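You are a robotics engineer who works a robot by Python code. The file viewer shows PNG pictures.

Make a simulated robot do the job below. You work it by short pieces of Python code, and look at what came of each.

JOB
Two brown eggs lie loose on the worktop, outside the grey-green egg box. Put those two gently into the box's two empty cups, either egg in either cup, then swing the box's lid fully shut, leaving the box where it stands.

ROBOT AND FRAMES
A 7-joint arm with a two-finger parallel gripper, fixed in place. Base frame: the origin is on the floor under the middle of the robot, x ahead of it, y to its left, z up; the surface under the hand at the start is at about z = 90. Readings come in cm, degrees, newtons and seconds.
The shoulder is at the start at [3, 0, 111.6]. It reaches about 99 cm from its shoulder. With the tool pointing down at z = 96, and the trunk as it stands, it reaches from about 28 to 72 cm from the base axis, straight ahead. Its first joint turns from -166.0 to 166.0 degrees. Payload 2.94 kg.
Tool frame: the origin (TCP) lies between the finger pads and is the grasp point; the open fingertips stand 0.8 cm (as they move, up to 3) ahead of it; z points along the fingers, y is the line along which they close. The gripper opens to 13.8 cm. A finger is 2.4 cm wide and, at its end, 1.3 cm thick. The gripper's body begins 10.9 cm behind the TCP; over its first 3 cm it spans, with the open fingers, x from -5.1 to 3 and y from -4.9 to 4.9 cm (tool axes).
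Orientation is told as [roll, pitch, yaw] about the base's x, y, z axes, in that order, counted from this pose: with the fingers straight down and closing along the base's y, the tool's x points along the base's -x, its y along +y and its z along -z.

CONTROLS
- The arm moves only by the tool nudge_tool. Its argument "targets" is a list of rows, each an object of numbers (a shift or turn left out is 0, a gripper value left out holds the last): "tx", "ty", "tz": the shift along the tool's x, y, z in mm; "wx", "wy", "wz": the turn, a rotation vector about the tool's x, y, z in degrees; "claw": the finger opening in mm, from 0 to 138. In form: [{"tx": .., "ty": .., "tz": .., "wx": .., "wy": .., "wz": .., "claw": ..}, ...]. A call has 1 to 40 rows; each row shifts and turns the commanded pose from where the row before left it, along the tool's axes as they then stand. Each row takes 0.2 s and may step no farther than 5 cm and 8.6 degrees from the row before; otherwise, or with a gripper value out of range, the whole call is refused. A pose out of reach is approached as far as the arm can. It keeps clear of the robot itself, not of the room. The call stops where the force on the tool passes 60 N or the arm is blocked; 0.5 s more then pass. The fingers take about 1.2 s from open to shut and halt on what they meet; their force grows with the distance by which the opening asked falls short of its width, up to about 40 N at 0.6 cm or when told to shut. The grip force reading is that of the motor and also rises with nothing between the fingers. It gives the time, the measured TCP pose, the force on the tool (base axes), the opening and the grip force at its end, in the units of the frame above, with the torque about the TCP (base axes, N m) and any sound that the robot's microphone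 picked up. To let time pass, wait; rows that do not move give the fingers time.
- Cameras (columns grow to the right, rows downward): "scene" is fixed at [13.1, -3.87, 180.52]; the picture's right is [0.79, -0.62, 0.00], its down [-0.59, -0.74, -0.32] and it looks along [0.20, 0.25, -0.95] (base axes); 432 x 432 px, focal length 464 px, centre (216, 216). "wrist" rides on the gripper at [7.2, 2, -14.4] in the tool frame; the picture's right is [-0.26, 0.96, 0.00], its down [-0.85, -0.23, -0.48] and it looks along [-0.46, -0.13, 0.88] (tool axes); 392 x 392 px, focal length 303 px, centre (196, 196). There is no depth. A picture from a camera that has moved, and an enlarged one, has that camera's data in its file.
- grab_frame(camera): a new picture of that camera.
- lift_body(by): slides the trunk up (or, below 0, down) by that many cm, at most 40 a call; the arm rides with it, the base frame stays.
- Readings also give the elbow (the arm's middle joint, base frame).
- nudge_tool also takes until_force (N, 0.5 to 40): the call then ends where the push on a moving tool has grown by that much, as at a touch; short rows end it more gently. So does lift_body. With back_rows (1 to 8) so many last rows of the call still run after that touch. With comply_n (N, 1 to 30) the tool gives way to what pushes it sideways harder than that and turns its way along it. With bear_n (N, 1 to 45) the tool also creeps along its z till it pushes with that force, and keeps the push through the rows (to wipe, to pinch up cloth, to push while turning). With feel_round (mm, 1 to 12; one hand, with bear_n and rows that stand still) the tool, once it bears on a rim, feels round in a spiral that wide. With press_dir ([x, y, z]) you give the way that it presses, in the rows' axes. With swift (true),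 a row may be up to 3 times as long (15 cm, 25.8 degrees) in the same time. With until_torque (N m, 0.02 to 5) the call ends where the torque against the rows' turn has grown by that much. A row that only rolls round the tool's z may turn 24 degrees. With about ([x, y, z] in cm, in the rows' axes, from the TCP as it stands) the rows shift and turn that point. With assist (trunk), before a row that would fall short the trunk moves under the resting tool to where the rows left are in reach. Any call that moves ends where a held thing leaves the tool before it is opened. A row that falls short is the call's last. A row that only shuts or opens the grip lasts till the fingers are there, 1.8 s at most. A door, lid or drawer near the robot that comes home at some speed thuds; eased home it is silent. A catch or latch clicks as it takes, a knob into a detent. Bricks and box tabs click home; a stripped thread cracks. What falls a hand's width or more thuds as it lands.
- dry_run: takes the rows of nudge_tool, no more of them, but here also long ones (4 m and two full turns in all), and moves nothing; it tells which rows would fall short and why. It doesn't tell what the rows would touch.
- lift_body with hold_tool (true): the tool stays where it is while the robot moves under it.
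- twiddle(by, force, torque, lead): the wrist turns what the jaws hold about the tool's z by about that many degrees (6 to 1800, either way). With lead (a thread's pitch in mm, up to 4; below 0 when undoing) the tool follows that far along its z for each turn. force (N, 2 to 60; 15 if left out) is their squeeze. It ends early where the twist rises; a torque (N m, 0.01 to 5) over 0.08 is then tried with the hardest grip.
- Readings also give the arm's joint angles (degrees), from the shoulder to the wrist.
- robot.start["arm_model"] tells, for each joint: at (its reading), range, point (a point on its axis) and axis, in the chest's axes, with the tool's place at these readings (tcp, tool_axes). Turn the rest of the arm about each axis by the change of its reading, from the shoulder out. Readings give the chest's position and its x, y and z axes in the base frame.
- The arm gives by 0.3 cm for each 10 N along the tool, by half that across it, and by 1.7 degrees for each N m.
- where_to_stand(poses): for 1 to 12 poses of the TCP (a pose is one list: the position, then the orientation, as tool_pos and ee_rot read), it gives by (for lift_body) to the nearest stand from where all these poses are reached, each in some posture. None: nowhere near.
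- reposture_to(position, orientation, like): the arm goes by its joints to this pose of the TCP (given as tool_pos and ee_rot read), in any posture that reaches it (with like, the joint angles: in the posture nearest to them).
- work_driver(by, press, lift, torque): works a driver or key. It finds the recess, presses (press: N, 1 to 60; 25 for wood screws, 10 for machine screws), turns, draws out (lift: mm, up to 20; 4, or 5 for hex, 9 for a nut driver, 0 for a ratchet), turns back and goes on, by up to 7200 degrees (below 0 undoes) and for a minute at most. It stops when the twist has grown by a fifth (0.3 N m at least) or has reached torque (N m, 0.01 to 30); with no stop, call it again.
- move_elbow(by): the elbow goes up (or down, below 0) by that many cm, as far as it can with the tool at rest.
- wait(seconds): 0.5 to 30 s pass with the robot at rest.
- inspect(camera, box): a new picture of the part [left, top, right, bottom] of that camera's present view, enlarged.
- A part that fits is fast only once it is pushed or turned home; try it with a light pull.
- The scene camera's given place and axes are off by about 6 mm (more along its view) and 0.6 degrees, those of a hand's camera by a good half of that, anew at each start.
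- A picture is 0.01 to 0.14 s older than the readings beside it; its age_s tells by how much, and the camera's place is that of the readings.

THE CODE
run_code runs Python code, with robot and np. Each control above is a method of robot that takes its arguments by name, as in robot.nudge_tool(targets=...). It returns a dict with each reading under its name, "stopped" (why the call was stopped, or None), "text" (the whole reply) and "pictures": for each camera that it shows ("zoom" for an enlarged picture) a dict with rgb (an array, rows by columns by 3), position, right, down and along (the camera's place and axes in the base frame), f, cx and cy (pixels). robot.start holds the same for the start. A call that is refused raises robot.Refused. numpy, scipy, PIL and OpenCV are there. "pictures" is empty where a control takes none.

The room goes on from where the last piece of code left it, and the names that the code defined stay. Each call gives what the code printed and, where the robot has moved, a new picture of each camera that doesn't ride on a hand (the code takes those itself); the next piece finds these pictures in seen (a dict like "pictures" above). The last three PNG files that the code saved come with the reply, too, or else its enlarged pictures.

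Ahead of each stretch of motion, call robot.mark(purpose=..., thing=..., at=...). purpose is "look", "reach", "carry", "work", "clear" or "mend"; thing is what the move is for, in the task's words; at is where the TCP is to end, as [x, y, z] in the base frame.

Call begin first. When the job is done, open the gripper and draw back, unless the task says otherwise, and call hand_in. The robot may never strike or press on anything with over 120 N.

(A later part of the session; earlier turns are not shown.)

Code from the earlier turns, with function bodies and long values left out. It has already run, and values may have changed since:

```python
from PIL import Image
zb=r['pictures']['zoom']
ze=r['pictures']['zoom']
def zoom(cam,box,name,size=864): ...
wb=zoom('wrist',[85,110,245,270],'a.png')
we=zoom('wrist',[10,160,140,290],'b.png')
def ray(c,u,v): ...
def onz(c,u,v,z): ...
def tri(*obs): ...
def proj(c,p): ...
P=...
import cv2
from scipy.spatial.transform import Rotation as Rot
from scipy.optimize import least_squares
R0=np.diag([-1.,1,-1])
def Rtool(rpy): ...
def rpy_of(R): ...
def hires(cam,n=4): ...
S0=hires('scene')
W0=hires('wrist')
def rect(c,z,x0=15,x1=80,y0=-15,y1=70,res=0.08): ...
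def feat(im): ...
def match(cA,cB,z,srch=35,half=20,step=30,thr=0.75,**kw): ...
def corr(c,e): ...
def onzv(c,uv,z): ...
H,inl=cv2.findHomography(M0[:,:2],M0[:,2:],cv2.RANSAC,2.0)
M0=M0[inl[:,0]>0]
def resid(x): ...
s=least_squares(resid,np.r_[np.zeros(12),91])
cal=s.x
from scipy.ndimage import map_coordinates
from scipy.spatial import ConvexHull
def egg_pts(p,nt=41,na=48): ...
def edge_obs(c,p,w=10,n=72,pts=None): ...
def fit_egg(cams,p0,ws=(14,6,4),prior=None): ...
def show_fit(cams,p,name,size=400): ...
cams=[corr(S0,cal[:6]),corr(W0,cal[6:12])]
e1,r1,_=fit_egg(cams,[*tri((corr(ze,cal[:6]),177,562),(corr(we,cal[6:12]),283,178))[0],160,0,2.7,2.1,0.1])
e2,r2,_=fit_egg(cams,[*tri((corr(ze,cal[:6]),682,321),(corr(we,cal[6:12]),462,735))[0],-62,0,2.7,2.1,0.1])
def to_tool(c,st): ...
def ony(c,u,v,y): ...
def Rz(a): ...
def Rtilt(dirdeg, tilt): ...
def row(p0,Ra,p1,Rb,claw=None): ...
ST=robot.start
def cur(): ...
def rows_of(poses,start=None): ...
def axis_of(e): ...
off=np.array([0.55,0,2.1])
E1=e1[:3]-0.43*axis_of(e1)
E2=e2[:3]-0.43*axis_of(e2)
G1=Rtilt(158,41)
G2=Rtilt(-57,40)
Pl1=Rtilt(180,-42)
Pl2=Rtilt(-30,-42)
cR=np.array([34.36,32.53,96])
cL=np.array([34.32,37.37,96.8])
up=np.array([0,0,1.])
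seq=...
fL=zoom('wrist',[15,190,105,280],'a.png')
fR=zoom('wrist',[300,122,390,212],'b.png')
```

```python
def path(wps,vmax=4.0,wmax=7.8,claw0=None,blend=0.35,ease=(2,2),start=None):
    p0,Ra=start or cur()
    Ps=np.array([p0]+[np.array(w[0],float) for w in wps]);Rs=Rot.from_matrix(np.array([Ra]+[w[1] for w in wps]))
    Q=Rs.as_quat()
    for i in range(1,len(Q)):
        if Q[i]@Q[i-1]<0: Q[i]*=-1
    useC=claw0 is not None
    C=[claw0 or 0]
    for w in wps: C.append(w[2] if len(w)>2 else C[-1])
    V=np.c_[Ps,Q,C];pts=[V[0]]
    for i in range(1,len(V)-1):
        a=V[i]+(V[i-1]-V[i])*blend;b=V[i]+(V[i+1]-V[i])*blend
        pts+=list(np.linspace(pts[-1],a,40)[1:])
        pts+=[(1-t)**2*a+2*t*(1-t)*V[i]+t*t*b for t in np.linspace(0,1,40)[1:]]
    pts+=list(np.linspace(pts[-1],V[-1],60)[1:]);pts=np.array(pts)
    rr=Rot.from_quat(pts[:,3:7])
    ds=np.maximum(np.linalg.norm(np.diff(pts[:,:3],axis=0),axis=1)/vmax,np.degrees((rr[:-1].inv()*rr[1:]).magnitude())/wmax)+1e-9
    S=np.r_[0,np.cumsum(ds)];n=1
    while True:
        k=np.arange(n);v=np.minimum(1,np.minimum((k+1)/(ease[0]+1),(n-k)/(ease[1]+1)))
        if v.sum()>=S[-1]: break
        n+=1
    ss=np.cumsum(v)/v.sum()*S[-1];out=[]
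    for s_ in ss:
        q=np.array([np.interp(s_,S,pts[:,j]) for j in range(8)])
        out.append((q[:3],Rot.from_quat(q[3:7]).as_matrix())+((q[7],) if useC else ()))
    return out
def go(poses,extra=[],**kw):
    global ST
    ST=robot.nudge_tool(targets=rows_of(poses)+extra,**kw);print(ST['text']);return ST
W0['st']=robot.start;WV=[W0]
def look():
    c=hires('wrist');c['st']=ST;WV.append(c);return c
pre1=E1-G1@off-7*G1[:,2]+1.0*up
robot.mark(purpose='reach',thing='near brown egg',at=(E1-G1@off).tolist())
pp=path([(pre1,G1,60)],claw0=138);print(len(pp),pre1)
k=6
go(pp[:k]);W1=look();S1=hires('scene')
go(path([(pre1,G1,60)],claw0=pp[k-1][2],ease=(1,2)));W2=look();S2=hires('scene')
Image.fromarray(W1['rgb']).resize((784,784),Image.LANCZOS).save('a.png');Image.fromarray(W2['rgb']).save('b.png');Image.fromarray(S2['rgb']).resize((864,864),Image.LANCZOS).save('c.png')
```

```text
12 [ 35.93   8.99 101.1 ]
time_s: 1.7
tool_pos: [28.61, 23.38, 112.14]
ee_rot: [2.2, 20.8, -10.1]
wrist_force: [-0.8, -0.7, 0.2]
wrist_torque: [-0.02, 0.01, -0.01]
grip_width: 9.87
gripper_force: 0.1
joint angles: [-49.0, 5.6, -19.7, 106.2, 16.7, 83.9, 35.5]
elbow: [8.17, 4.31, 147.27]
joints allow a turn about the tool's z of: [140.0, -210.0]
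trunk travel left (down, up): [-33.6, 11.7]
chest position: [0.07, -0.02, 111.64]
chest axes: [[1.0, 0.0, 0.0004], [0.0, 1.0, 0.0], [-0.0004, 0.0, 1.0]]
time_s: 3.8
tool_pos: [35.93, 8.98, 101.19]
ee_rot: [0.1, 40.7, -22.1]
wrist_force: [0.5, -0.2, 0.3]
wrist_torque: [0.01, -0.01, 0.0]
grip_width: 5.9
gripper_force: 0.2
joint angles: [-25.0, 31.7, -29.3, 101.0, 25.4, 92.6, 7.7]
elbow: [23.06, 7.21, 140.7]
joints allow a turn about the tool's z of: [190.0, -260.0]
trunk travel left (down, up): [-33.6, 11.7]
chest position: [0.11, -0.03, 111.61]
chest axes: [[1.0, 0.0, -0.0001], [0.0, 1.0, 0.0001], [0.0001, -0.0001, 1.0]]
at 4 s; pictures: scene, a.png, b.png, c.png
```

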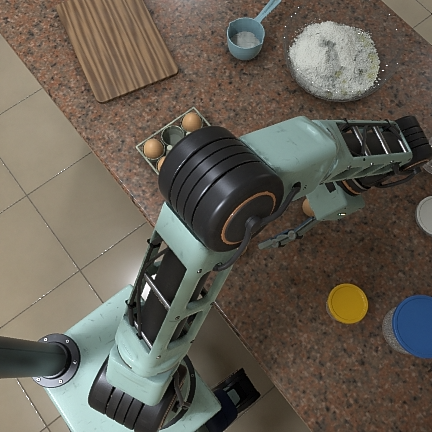

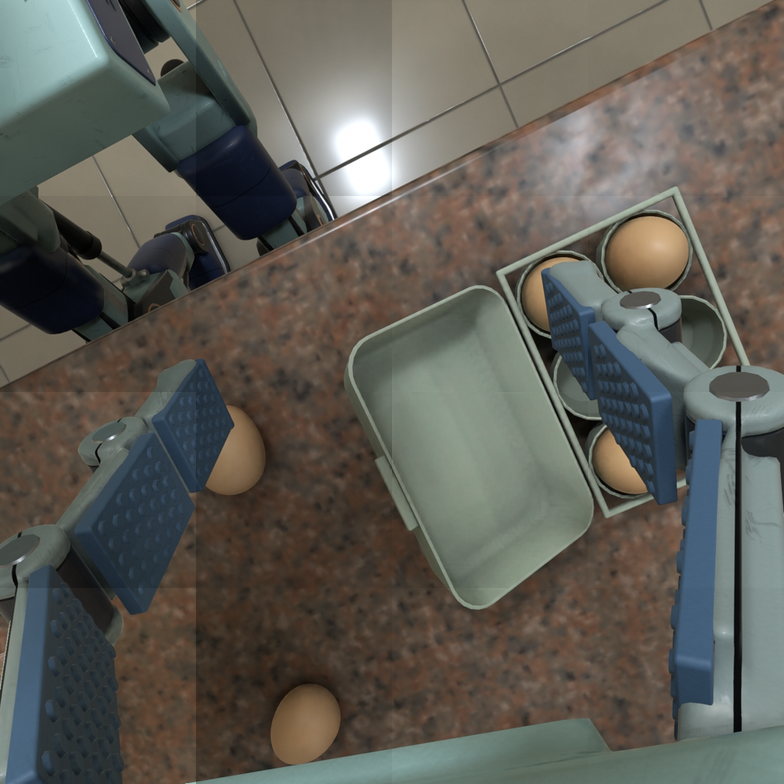

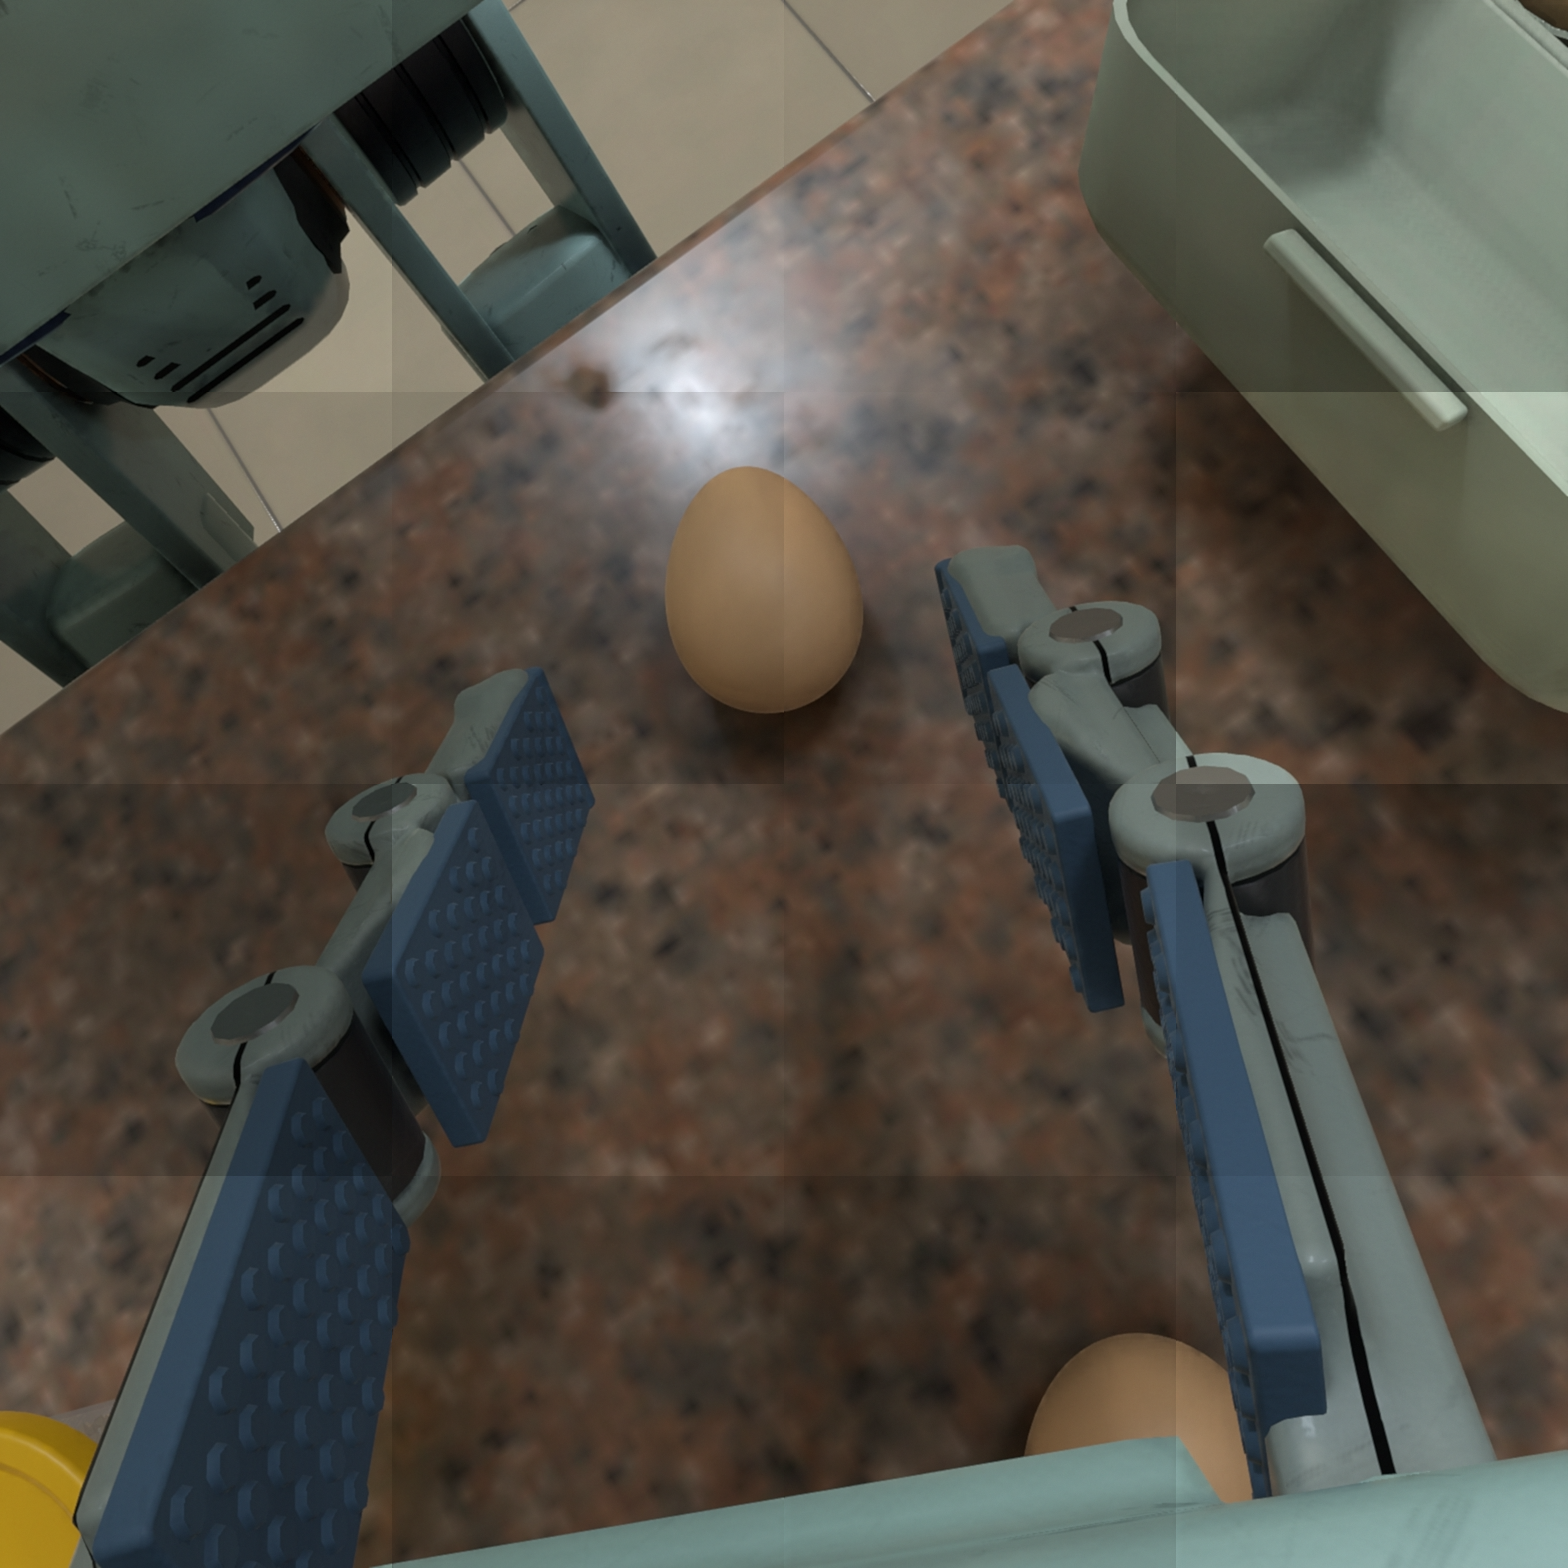

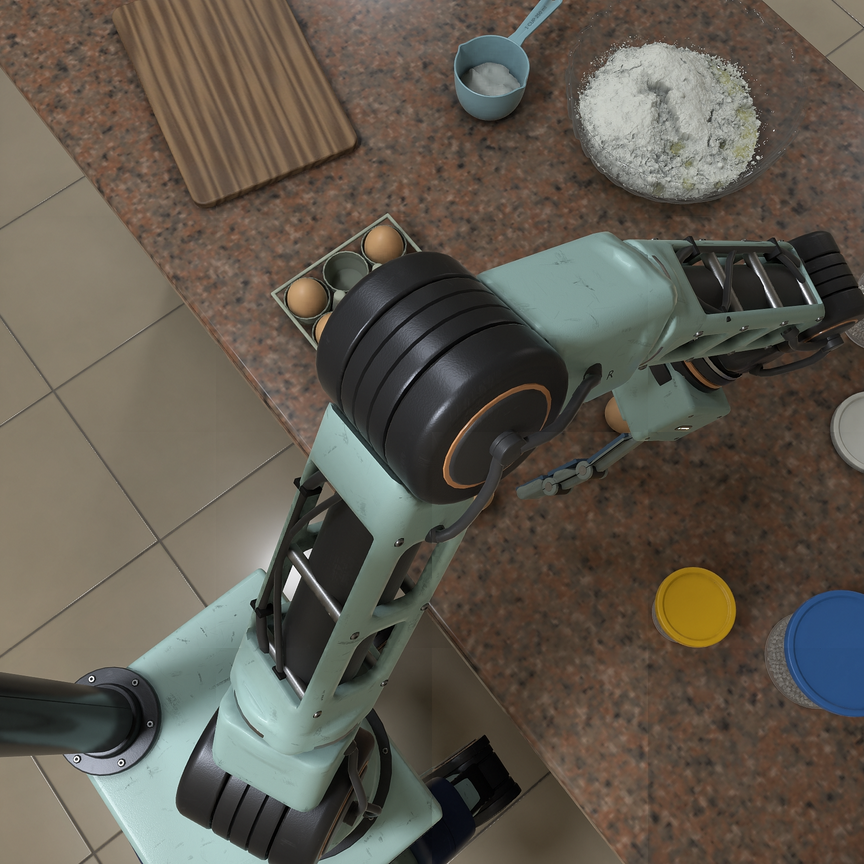

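```python
def tmatch(cW,box,thr=0.65):
    M=match(corr(S0,cal[:6]),corr(cW,cal[6:12]),cal[12],srch=20,half=16,step=16,thr=thr,x0=box[0],x1=box[1],y0=box[2],y1=box[3])
    H,inl=cv2.findHomography(M[:,2:],M[:,:2],cv2.RANSAC,0.8);print(len(M),inl.sum());return M[inl[:,0]>0]
W0['M']=M0;W1['M']=tmatch(W1,(18,60,-10,50));W2['M']=tmatch(W2,(18,55,-12,30))
fL['st']=fR['st']=robot.start
FO=[(fL,0,-1,1,0,(440,92)),(fL,0,-1,-1,0,(628,422)),(fL,0,-1,1,1,(165,432)),(fL,0,-1,-1,1,(400,792)),
(fR,0,1,1,0,(161,122)),(fR,0,1,-1,0,(196,528)),(fR,0,1,1,1,(470,352)),(fR,0,1,-1,1,(482,810)),
(W2,1,-1,1,0,(541,670)),(W2,1,-1,-1,0,(595,802)),(W2,1,-1,1,1,(487,777)),(W2,1,-1,-1,1,(552,921)),(W2,1,1,1,0,(936,568)),(W2,1,1,1,1,(980,652)),
(W1,2,-1,1,0,(406,720)),(W1,2,-1,-1,0,(469,850)),(W1,2,1,1,0,(1084,540))]
def solve_cal(usef=True):
    V=[c for c in WV if 'M' in c];n=len(V)
    def resid(x):
        es,ew,z=x[:6],x[6:12],x[12];fp=x[13:22];r=[]
        cs=corr(S0,es)
        for i,c in enumerate(V):
            d=x[22+6*i:28+6*i];M=c['M']
            r.append((onzv(cs,M[:,:2],z)-onzv(corr(c,ew+d),M[:,2:],z))[:,:2].ravel()/0.03)
            r.append(d/[.04,.04,.04,.08,.08,.08])
        r+=[es/[.4,.4,.8,.4,.4,.4],ew/[.25,.25,.4,.25,.25,.25],[(z-90)/3]]
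        r.append((fp-[0.8,2.7,2.1,6.915,2.95,4.935,1.2,3.4,0.07])/[.1,1,1,.05,.05,.05,.05,.5,.05])
        if usef:
            for c,k,sy,sx,b,uv in FO:
                ct=to_tool(corr(c,ew),c['st']);p=np.array([sx*fp[6],sy*(fp[3+k]+b*fp[8]),fp[k]-b*fp[7]])
                o,d=ray(ct,*uv);r.append(np.cross(p-o,d)/0.04)
        return np.concatenate(r)
    s=least_squares(resid,np.r_[cal[:13],[0.8,2.7,2.1,6.915,2.95,4.935,1.2,3.4,0.07],np.zeros(6*n)])
    sd=np.sqrt(np.diag(np.linalg.inv(s.jac.T@s.jac)))
    print('cal',s.x[:13],'\nsd ',sd[:13],'\nfing',s.x[13:22],'\n',s.x[22:].reshape(-1,6),s.cost)
    for i,c in enumerate(V): c['d']=s.x[22+6*i:28+6*i]
    return s.x
solve_cal(False);cal=solve_cal(True)
def cw(c): return corr(c,cal[6:12]+c.get('d',0))
def cs(c): return corr(c,cal[:6])
wb['d']=we['d']=W0['d']
BP={}
for k,(a,b) in P.items(): BP[k]=tri((cs(zb),*a),(cw(wb),*b))[0];print(k,BP[k])
e1[:3]=tri((cs(ze),177,562),(cw(we),283,178))[0];e2[:3]=tri((cs(ze),682,321),(cw(we),462,735))[0]
c1=[cs(S0),cw(W0),cw(W2)];c2=[cs(S0),cw(W0),cw(W1)]
e1,r1,_=fit_egg(c1,e1,(20,10,6,4));e2,r2,_=fit_egg(c2,e2,(20,10,6,4));print(e1,r1,e2,r2)
show_fit(c1,e1,'a.png');show_fit(c2,e2,'b.png')
```

```text
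378 287
203 145
cal [ 0.23  0.63 -1.35 -0.44  0.29 -0.02  0.21 -0.11  0.25 -0.19  0.24  0.23 90.04] 
sd  [0.16 0.18 0.35 0.02 0.04 0.1  0.22 0.14 0.18 0.05 0.05 0.1  0.14] 
fing [0.8  2.7  2.1  6.92 2.95 4.93 1.2  3.4  0.07] 
 [[-0.04 -0.03 -0.01  0.01 -0.01  0.  ]
 [ 0.08  0.06 -0.    0.02  0.07  0.03]
 [-0.03 -0.04  0.01 -0.05 -0.03 -0.01]] 100.11442365308757
cal [ 0.22  0.62 -1.16 -0.44  0.31  0.05  0.29 -0.08  0.41 -0.2   0.24  0.31 89.91] 
sd  [0.08 0.06 0.19 0.02 0.03 0.07 0.02 0.05 0.1  0.05 0.05 0.07 0.08] 
fing [0.77 2.44 2.13 6.93 2.95 4.99 1.17 3.2  0.13] 
 [[-0.04 -0.06  0.01  0.02 -0.05 -0.  ]
 [ 0.08  0.06 -0.    0.04  0.06  0.03]
 [-0.03 -0.02 -0.02 -0.04 -0.01 -0.01]] 135.31297320079042
c_near_left [27.27 40.26 93.02]
c_far_left [42.69 40.19 93.34]
c_far_h [42.69 29.73 93.31]
c_near_h [27.22 29.71 93.21]
post_near [32.44 34.99 94.61]
post_far [37.45 34.98 94.56]
cupL [34.97 37.49 93.02]
cupR [34.99 32.5  92.93]
tab_near [33.09 19.94 98.59]
tab_far [36.97 19.97 98.65]
tab_near_in [33.08 20.51 98.42]
tab_far_in [36.99 20.47 98.48]
eggNL [29.89 37.48 93.17]
eggNR [29.93 32.52 93.06]
eggFL [40.05 37.44 93.3 ]
eggFR [40.09 32.47 93.26]
[ 30.03  10.89  91.88 158.32  -1.92   2.75   2.07   0.17] 0.2348909674500037 [ 48.43   6.79  91.83 -57.61  -7.72   2.75   2.07   0.17] 0.20365276484676542
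at 4 s; pictures: a.png, b.png
```

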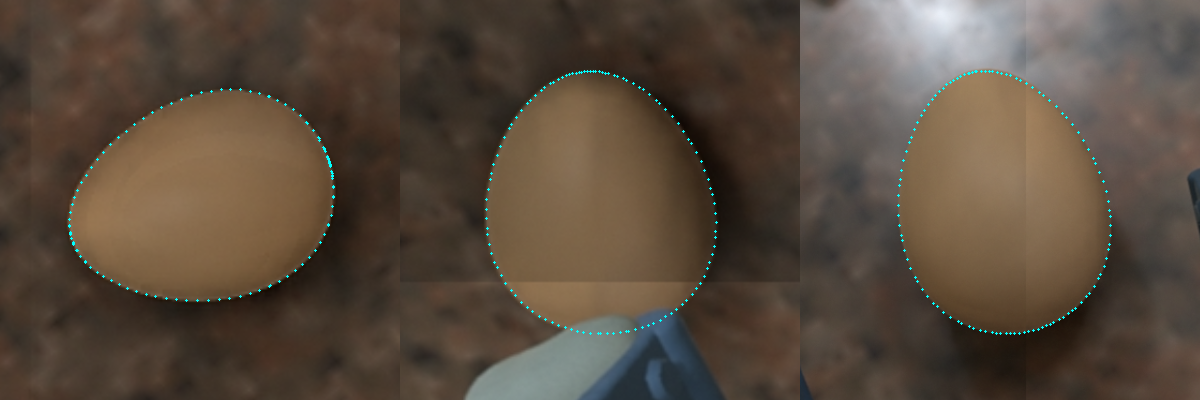

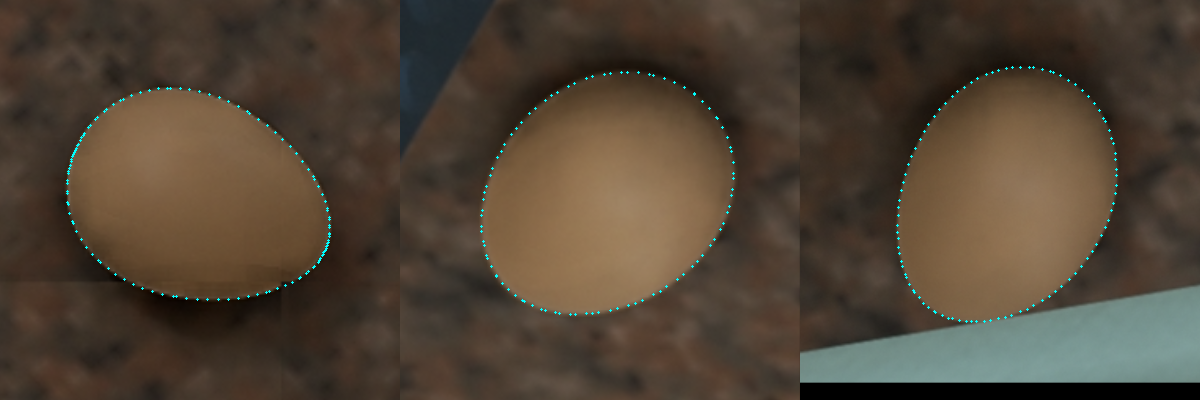

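```python
def zoomw(box,name=None):
    z=robot.inspect(camera='wrist',box=box)['pictures']['zoom'];z['s']=864/392;z['st']=ST
    z['big']=np.array(Image.fromarray(z['rgb']).resize((864,864),Image.LANCZOS))
    if name: Image.fromarray(z['big']).save(name)
    return z
def dots(im,uv,col,r=2):
    for q in np.atleast_2d(uv): cv2.circle(im,(int(round(q[0])),int(round(q[1]))),r,col,-1)
ZZ=[]
for box,n in (([75,155,165,245],'a.png'),([215,120,305,210],'b.png')):
    z=zoomw(box);ZZ.append(z);ct=to_tool(cw(z),ST);im=z['big'].copy()
    for zt,col in((2.44,(255,255,0)),(2.85,(255,0,0))):
        dots(im,proj(ct,[[sx*1.17,sy*2.95,zt] for sx in(1,-1) for sy in(1,-1)]),col,3)
        dots(im,proj(ct,[[sx*1.17,sy*3.08,zt-3.2] for sx in(1,-1) for sy in(1,-1)]),col,3)
    Image.fromarray(im).save(n)
z=zoom('scene',[245,195,325,275],'c.png');im=np.array(Image.open('c.png'));p,R=cur()
for zt,col in((2.44,(255,255,0)),(2.85,(255,0,0))):
    dots(im,proj(cs(z),[p+R@[sx*1.17,-y,zt] for sx in(1,-1) for y in(2.95,4.25)]),col,3)
Image.fromarray(im).save('c.png')
```

```text
at 4 s; pictures: a.png, b.png, c.png
```

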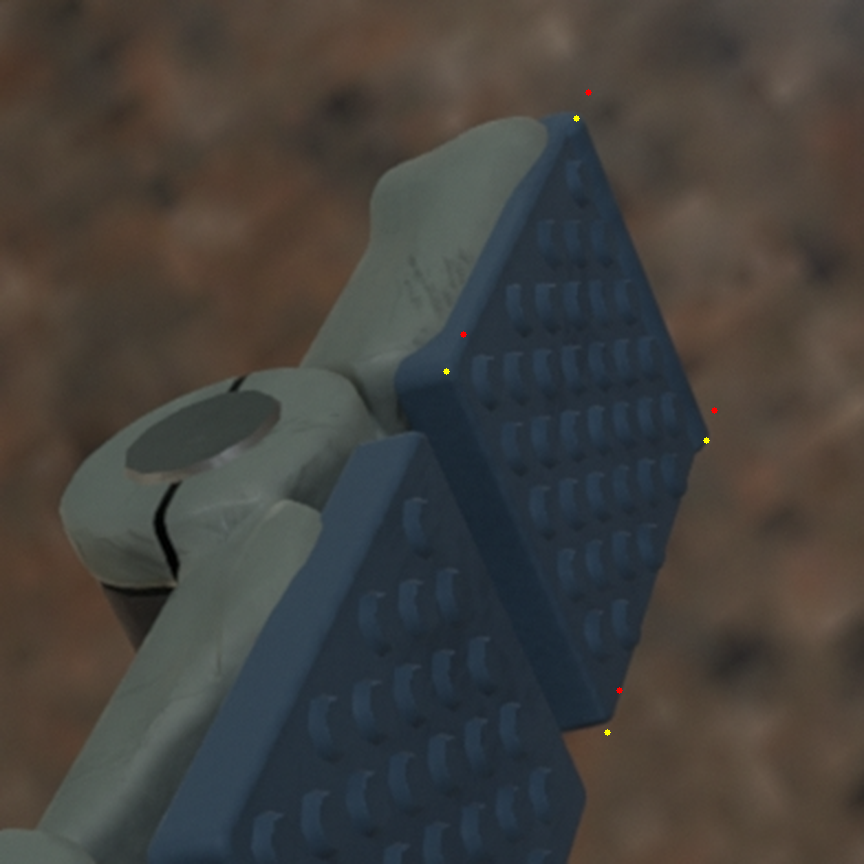

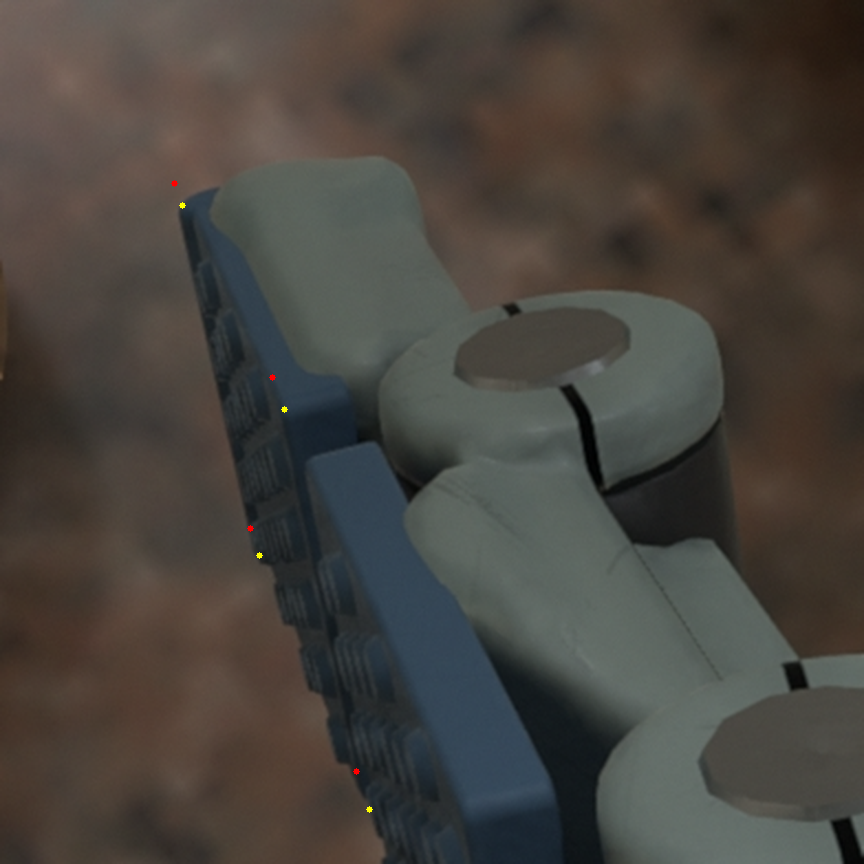

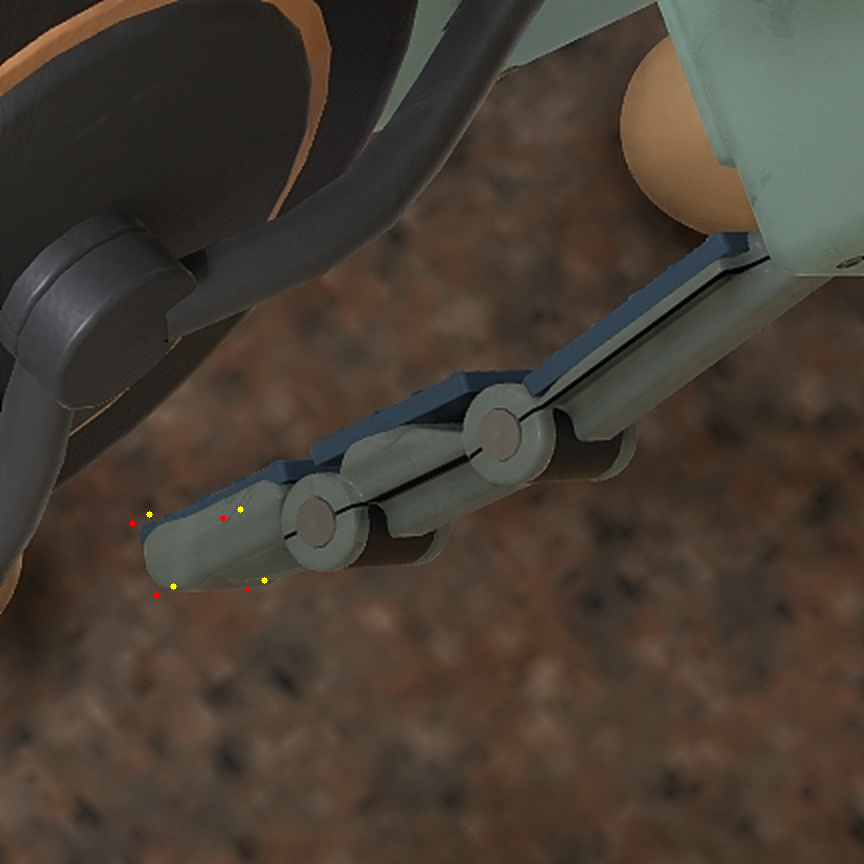

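```python
off=np.array([0.45,0,1.95])
E1=e1[:3]-0.44*axis_of(e1);E1[2]=91.98
G1=Rtilt(e1[3],42);g1=E1-G1@off;print(E1,g1)
robot.mark(purpose='reach',thing='near brown egg',at=g1.tolist())
go(path([(g1,G1,54)],vmax=2.5,claw0=60,ease=(1,3)))
W3=look()
c1=[cs(S0),cw(W0),cw(W2),cw(W3)]
show_fit(c1,e1,'a.png')
ee,r_,_=fit_egg([cw(W3)],e1,(20,10,6,4),prior=lambda q:(q[4:]-e1[4:])/[2,.005,.005,.005]);print(ee,r_)
p,R=cur();print('equator in tool',R.T@(ee[:3]-0.44*axis_of(ee)-p))
ee,r_,_=fit_egg(c1,e1,(10,6,4));print(ee,r_)
Image.fromarray(W3['rgb']).resize((784,784),Image.LANCZOS).save('b.png')
```

```text
[30.44 10.72 91.98] [31.96 10.12 93.13]
time_s: 5.4
tool_pos: [31.86, 10.0, 93.17]
ee_rot: [0.0, 41.9, -21.7]
wrist_force: [0.3, -0.8, -0.1]
wrist_torque: [0.02, 0.01, -0.01]
grip_width: 5.48
gripper_force: 0.2
joint angles: [-25.2, 36.2, -26.2, 110.7, 28.4, 80.3, 3.4]
elbow: [25.0, 8.84, 138.75]
joints allow a turn about the tool's z of: [200.0, -270.0]
trunk travel left (down, up): [-33.6, 11.7]
chest position: [0.1, -0.02, 111.61]
chest axes: [[1.0, 0.0, -0.0001], [0.0, 1.0, 0.0], [0.0001, 0.0, 1.0]]
[ 30.17  10.92  92.   158.29  -1.4    2.75   2.07   0.17] 0.2212563488211038
equator in tool [0.32 0.23 1.85]
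[ 30.03  10.89  91.88 158.01  -2.35   2.75   2.08   0.17] 0.2995411856761052
at 5 s; pictures: scene, a.png, b.png
```

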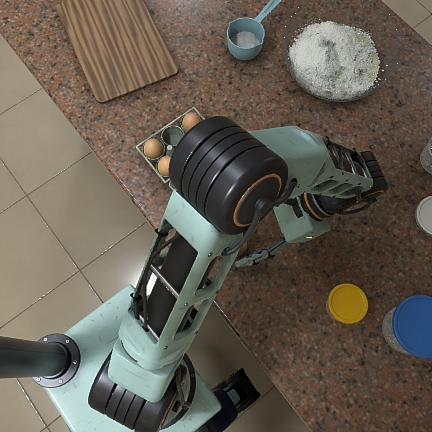

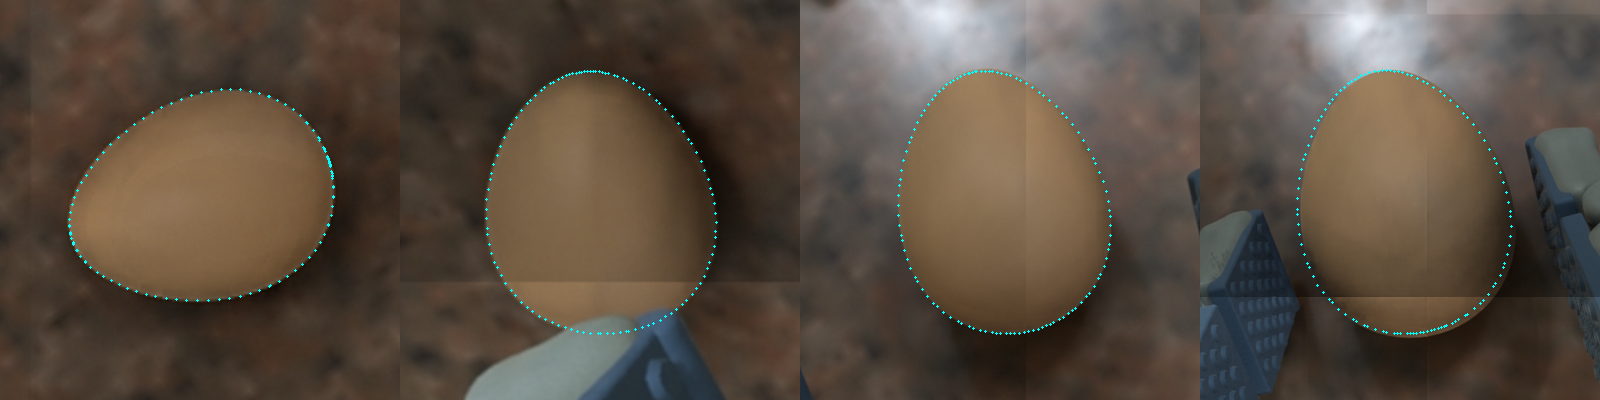

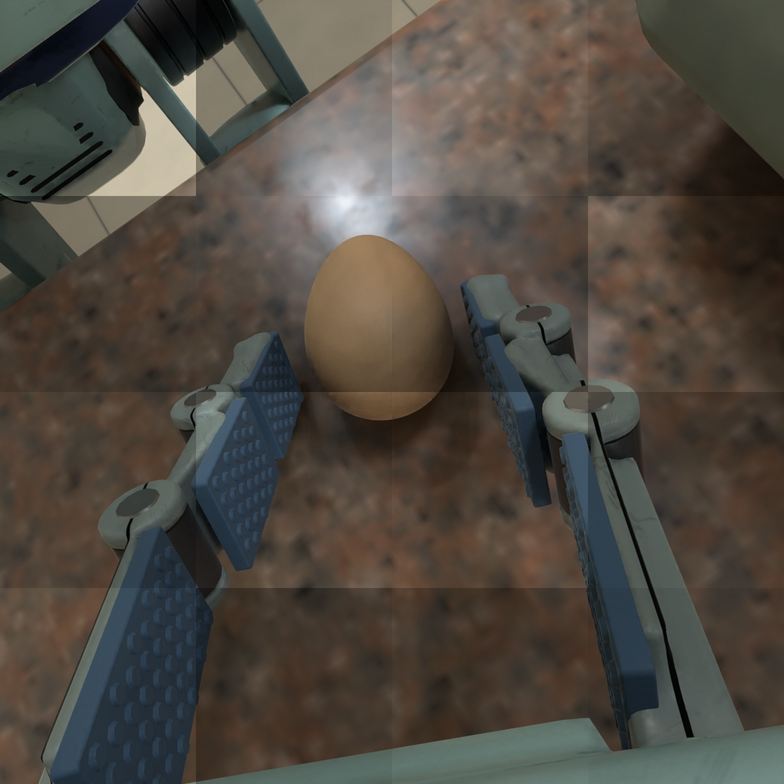

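```python
ST=robot.nudge_tool(targets=[dict(ty=1.5,claw=49),dict(claw=44),dict(claw=40),dict()]);print(ST['text'])
def held(guess_tool=None,name='a.png'):
    c=look();ct=to_tool(cw(c),ST)
    ee,r_,_=fit_egg([ct],guess_tool,(20,10,6,4),prior=lambda q:np.r_[(q[5:]-e1[5:])/.003,q[1]/0.1])
    show_fit([ct],ee,name,700);print('egg in tool',ee,r_,'equator',ee[:3]-0.44*axis_of(ee));return ee
def egg_to_tool(e):
    p,R=cur();a=R.T@axis_of(e);return np.r_[R.T@(e[:3]-p),np.degrees(np.arctan2(a[1],a[0])),np.degrees(np.arcsin(a[2])),e[5:]]
h1=held(egg_to_tool(e1))
```

```text
time_s: 6.3
tool_pos: [31.96, 10.14, 93.25]
ee_rot: [-0.1, 41.8, -21.7]
wrist_force: [-0.8, 0.6, 0.5]
mean force: [0.11, 0.22, -0.08]
wrist_torque: [0.03, 0.0, -0.01]
grip_width: 4.01
gripper_force: 0.6
joint angles: [-25.3, 36.2, -26.2, 110.7, 28.4, 80.3, 3.5]
elbow: [25.0, 8.84, 138.75]
joints allow a turn about the tool's z of: [200.0, -270.0]
trunk travel left (down, up): [-33.6, 11.7]
chest position: [0.1, -0.02, 111.61]
chest axes: [[1.0, 0.0, 0.0], [0.0, 1.0, 0.0], [0.0, 0.0, 1.0]]
egg in tool [ 0.69 -0.08  2.37 -0.34 42.94  2.75  2.07  0.17] 0.2075809550735812 equator [ 0.37 -0.08  2.07]
at 6 s; pictures: scene, a.png
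```

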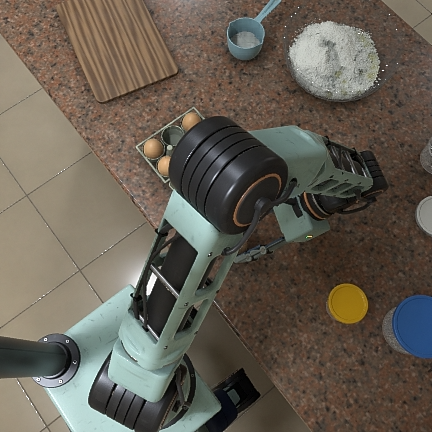

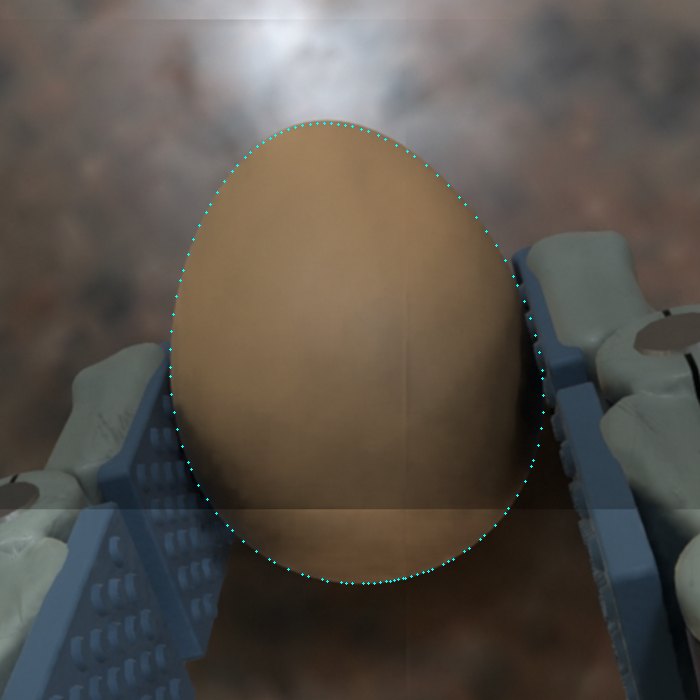

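```python
ST=robot.nudge_tool(targets=[dict(claw=43.2),dict(claw=38.5),dict(),dict()]);print(ST['text'])
h1=held(h1)
```

```text
time_s: 8.3
tool_pos: [31.96, 10.14, 93.24]
ee_rot: [-0.1, 41.8, -21.7]
wrist_force: [0.5, 1.2, -0.5]
mean force: [0.12, 0.02, 0.11]
wrist_torque: [-0.01, 0.03, 0.0]
grip_width: 4.01
gripper_force: 4.9
joint angles: [-25.3, 36.2, -26.2, 110.7, 28.4, 80.3, 3.5]
elbow: [25.0, 8.84, 138.75]
joints allow a turn about the tool's z of: [200.0, -270.0]
trunk travel left (down, up): [-33.6, 11.8]
chest position: [0.1, -0.02, 111.61]
chest axes: [[1.0, 0.0, 0.0], [0.0, 1.0, 0.0], [0.0, 0.0, 1.0]]
stopped in row 4: the held thing left the tool; the commanded pose is now the measured one
egg in tool [ 0.7  -0.08  2.35 -0.63 43.42  2.75  2.07  0.17] 0.23143860600599453 equator [ 0.39 -0.08  2.05]
at 8 s; pictures: scene, a.png
```

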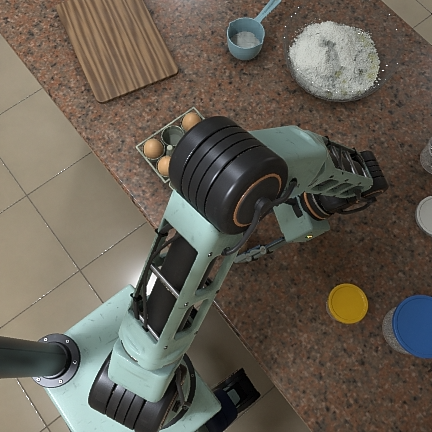

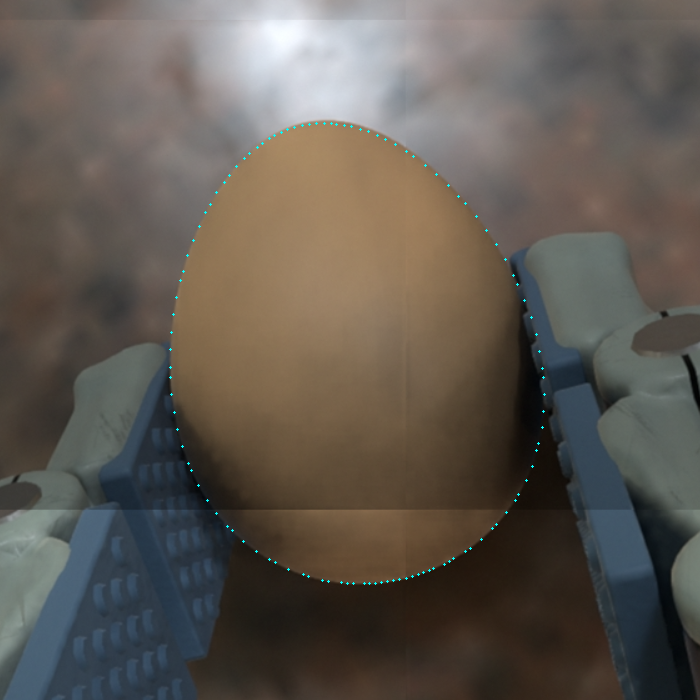

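```python
eq=h1[:3]-0.44*axis_of(h1);eq[1]=0
Pl1=Rtilt(180,-45);cR=BP['cupR'].copy();cL=BP['cupL'].copy()
pl1=np.r_[cR[:2],94.55]-Pl1@eq
robot.mark(purpose='carry',thing='near brown egg',at=pl1.tolist())
p,R=cur()
pp=path([(p+[0,0,13],Rtilt(163,22)),(pl1+[0,0,10.5],Rtilt(178,-38)),(pl1+[0,0,4],Pl1)],ease=(3,2));print(len(pp))
go(pp)
h1b=held(h1)
Image.fromarray(WV[-1]['rgb']).save('b.png')
zs=zoom('scene',[125,95,265,235],'c.png')
```

```text
15
time_s: 14.4
tool_pos: [33.8, 32.5, 100.19]
ee_rot: [0.2, -44.8, -0.4]
wrist_force: [-1.2, 0.1, -1.3]
wrist_torque: [0.04, 0.0, 0.03]
grip_width: 4.01
gripper_force: 4.6
joint angles: [-13.9, 25.7, 64.4, 131.4, -84.1, 65.8, 134.0]
elbow: [18.96, 7.16, 143.34]
joints allow a turn about the tool's z of: [40.0, -300.0]
trunk travel left (down, up): [-33.6, 11.8]
chest position: [0.09, -0.04, 111.61]
chest axes: [[1.0, 0.0, 0.0001], [0.0, 1.0, 0.0002], [-0.0001, -0.0002, 1.0]]
egg in tool [ 0.8  -0.06  2.06 -1.06 41.46  2.75  2.07  0.17] 0.5081373489551879 equator [ 0.47 -0.06  1.77]
at 14 s; pictures: scene, a.png, b.png, c.png
```

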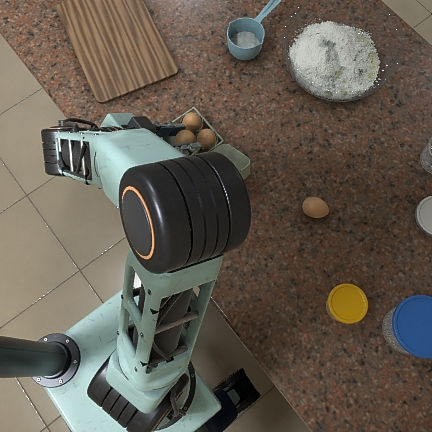

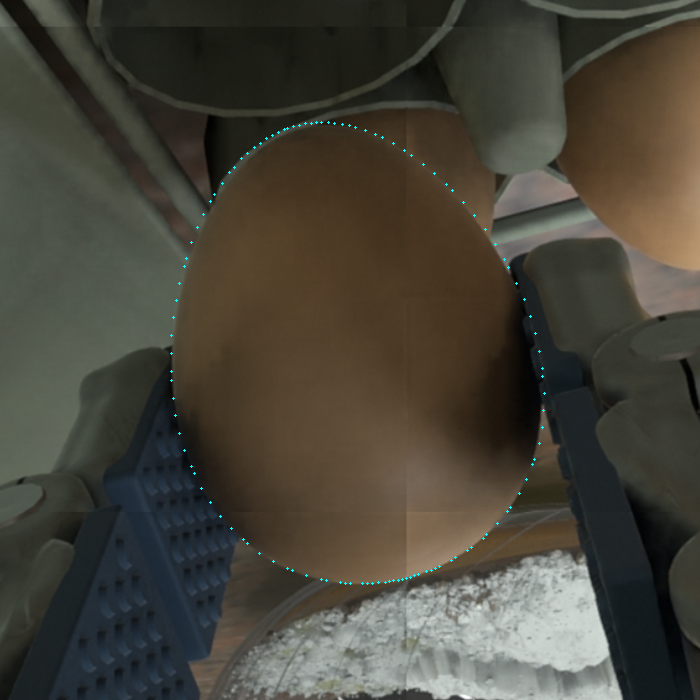

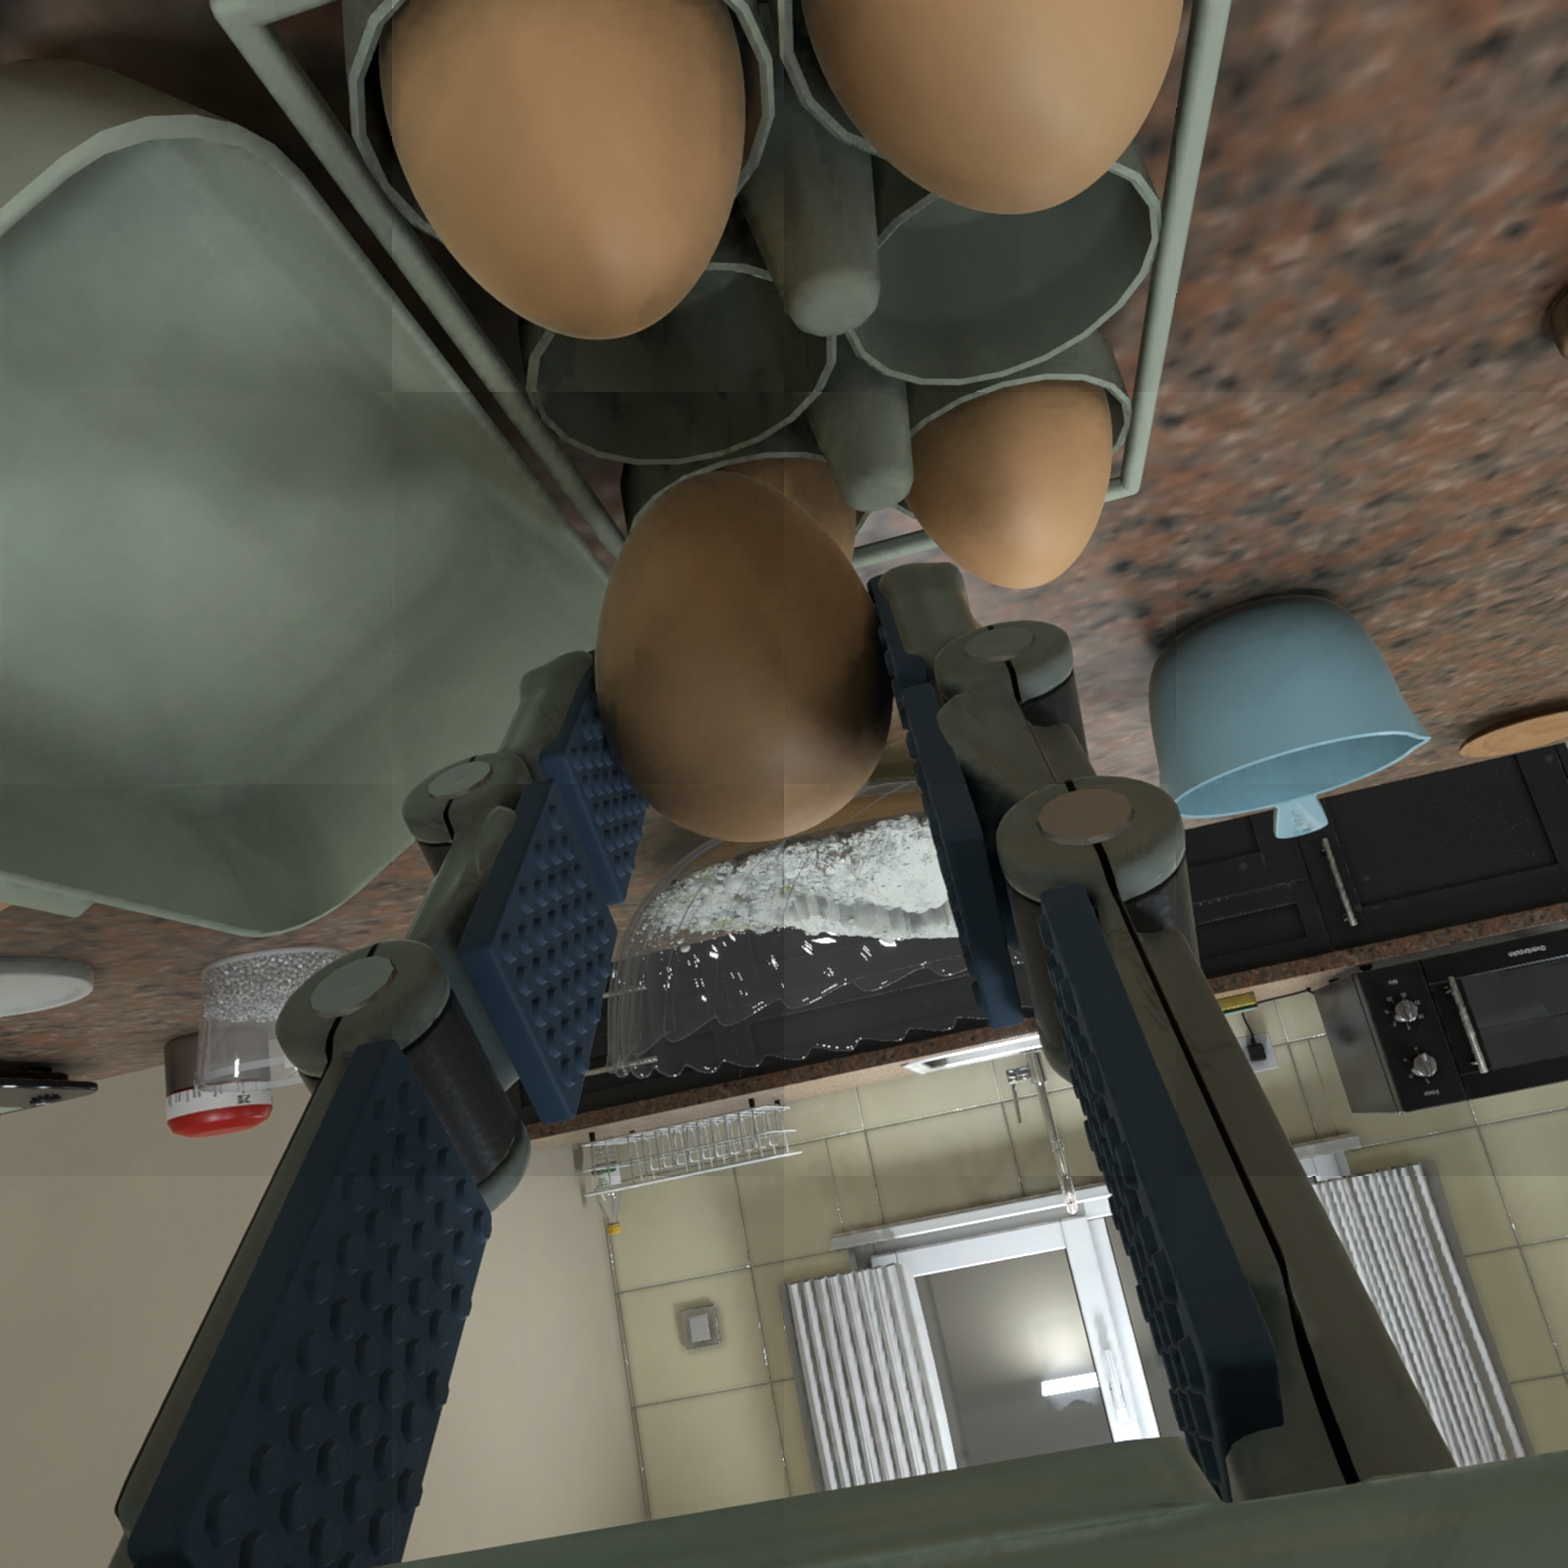

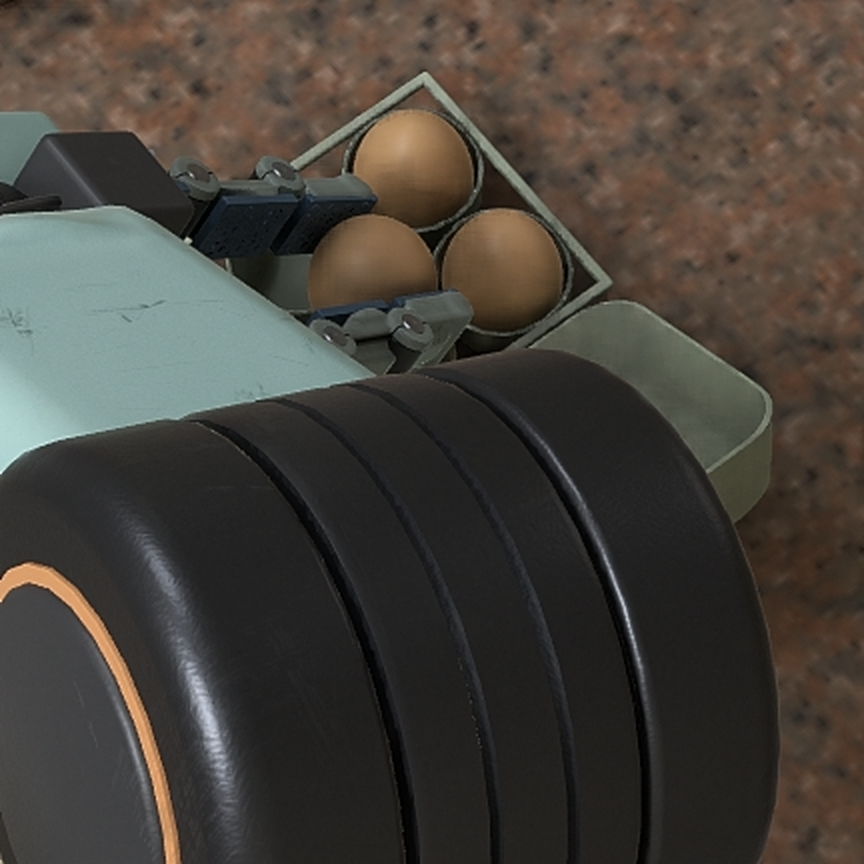

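```python
def circ(c,r,n=48): a=np.linspace(0,2*np.pi,n,endpoint=False);return c+np.c_[r*np.cos(a),r*np.sin(a),0*a]
def boxpts():
    L=[circ(BP['cupL'],2.4),circ(BP['cupR'],2.4),circ(BP['post_near'],.55,16),circ(BP['post_far'],.55,16)]
    cn=[BP[k] for k in('c_near_left','c_far_left','c_far_h','c_near_h')]
    for i in range(4): L.append(np.linspace(cn[i],cn[(i+1)%4],20))
    return np.vstack(L)
Wp=WV[-1];im=Wp['rgb'].copy();dots(im,proj(cw(Wp),boxpts()),(255,255,0),2)
p,R=cur();EW=p+egg_pts(h1)@R.T
uv=proj(cw(Wp),EW);dots(im,uv[ConvexHull(uv).vertices],(0,255,255))
Image.fromarray(im[:900,150:1350]).save('a.png')
im=np.array(Image.open('c.png'));uv=proj(cs(zs),EW);dots(im,uv[ConvexHull(uv).vertices],(0,255,255),1)
dots(im,proj(cs(zs),[p+R@[sx*1.17,sy*2.0,2.65] for sx in(1,-1) for sy in(1,-1)]),(255,0,0),2)
Image.fromarray(im[100:420,230:550]).resize((864,864),Image.LANCZOS).save('b.png')
for k,uv in (('post_near',(835,306)),('post_far',(880,490)),('c_far_left',(1138,494)),('c_near_h',(212,14))):
    print(k,BP[k],*tri((cs(zb),*P[k][0]),(cw(wb),*P[k][1]),(cw(Wp),*uv)))
cc=[cs(S0),cw(W0),cw(Wp)]
eb,r_,_=fit_egg(cc,[*BP['eggFL'],0,89,2.75,2.07,0.1],(14,8,5,4),prior=lambda q:(q[[3,4,5]]-[0,89,2.75])/[5,1,.002]);print(eb,r_);show_fit(cc,eb,'c.png')
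```

```text
post_near [32.44 34.99 94.61] [32.41 34.96 94.73] [0.04, 0.07, 0.04]
post_far [37.45 34.98 94.56] [37.41 34.97 94.7 ] [0.05, 0.07, 0.04]
c_far_left [42.69 40.19 93.34] [42.64 40.17 93.46] [0.04, 0.03, 0.03]
c_near_h [27.22 29.71 93.21] [27.2  29.67 93.37] [0.03, 0.07, 0.05]
[40.   37.43 93.37 16.54 99.04  2.75  2.03  0.22] 0.6513346182464943
at 14 s; pictures: a.png, b.png, c.png
```

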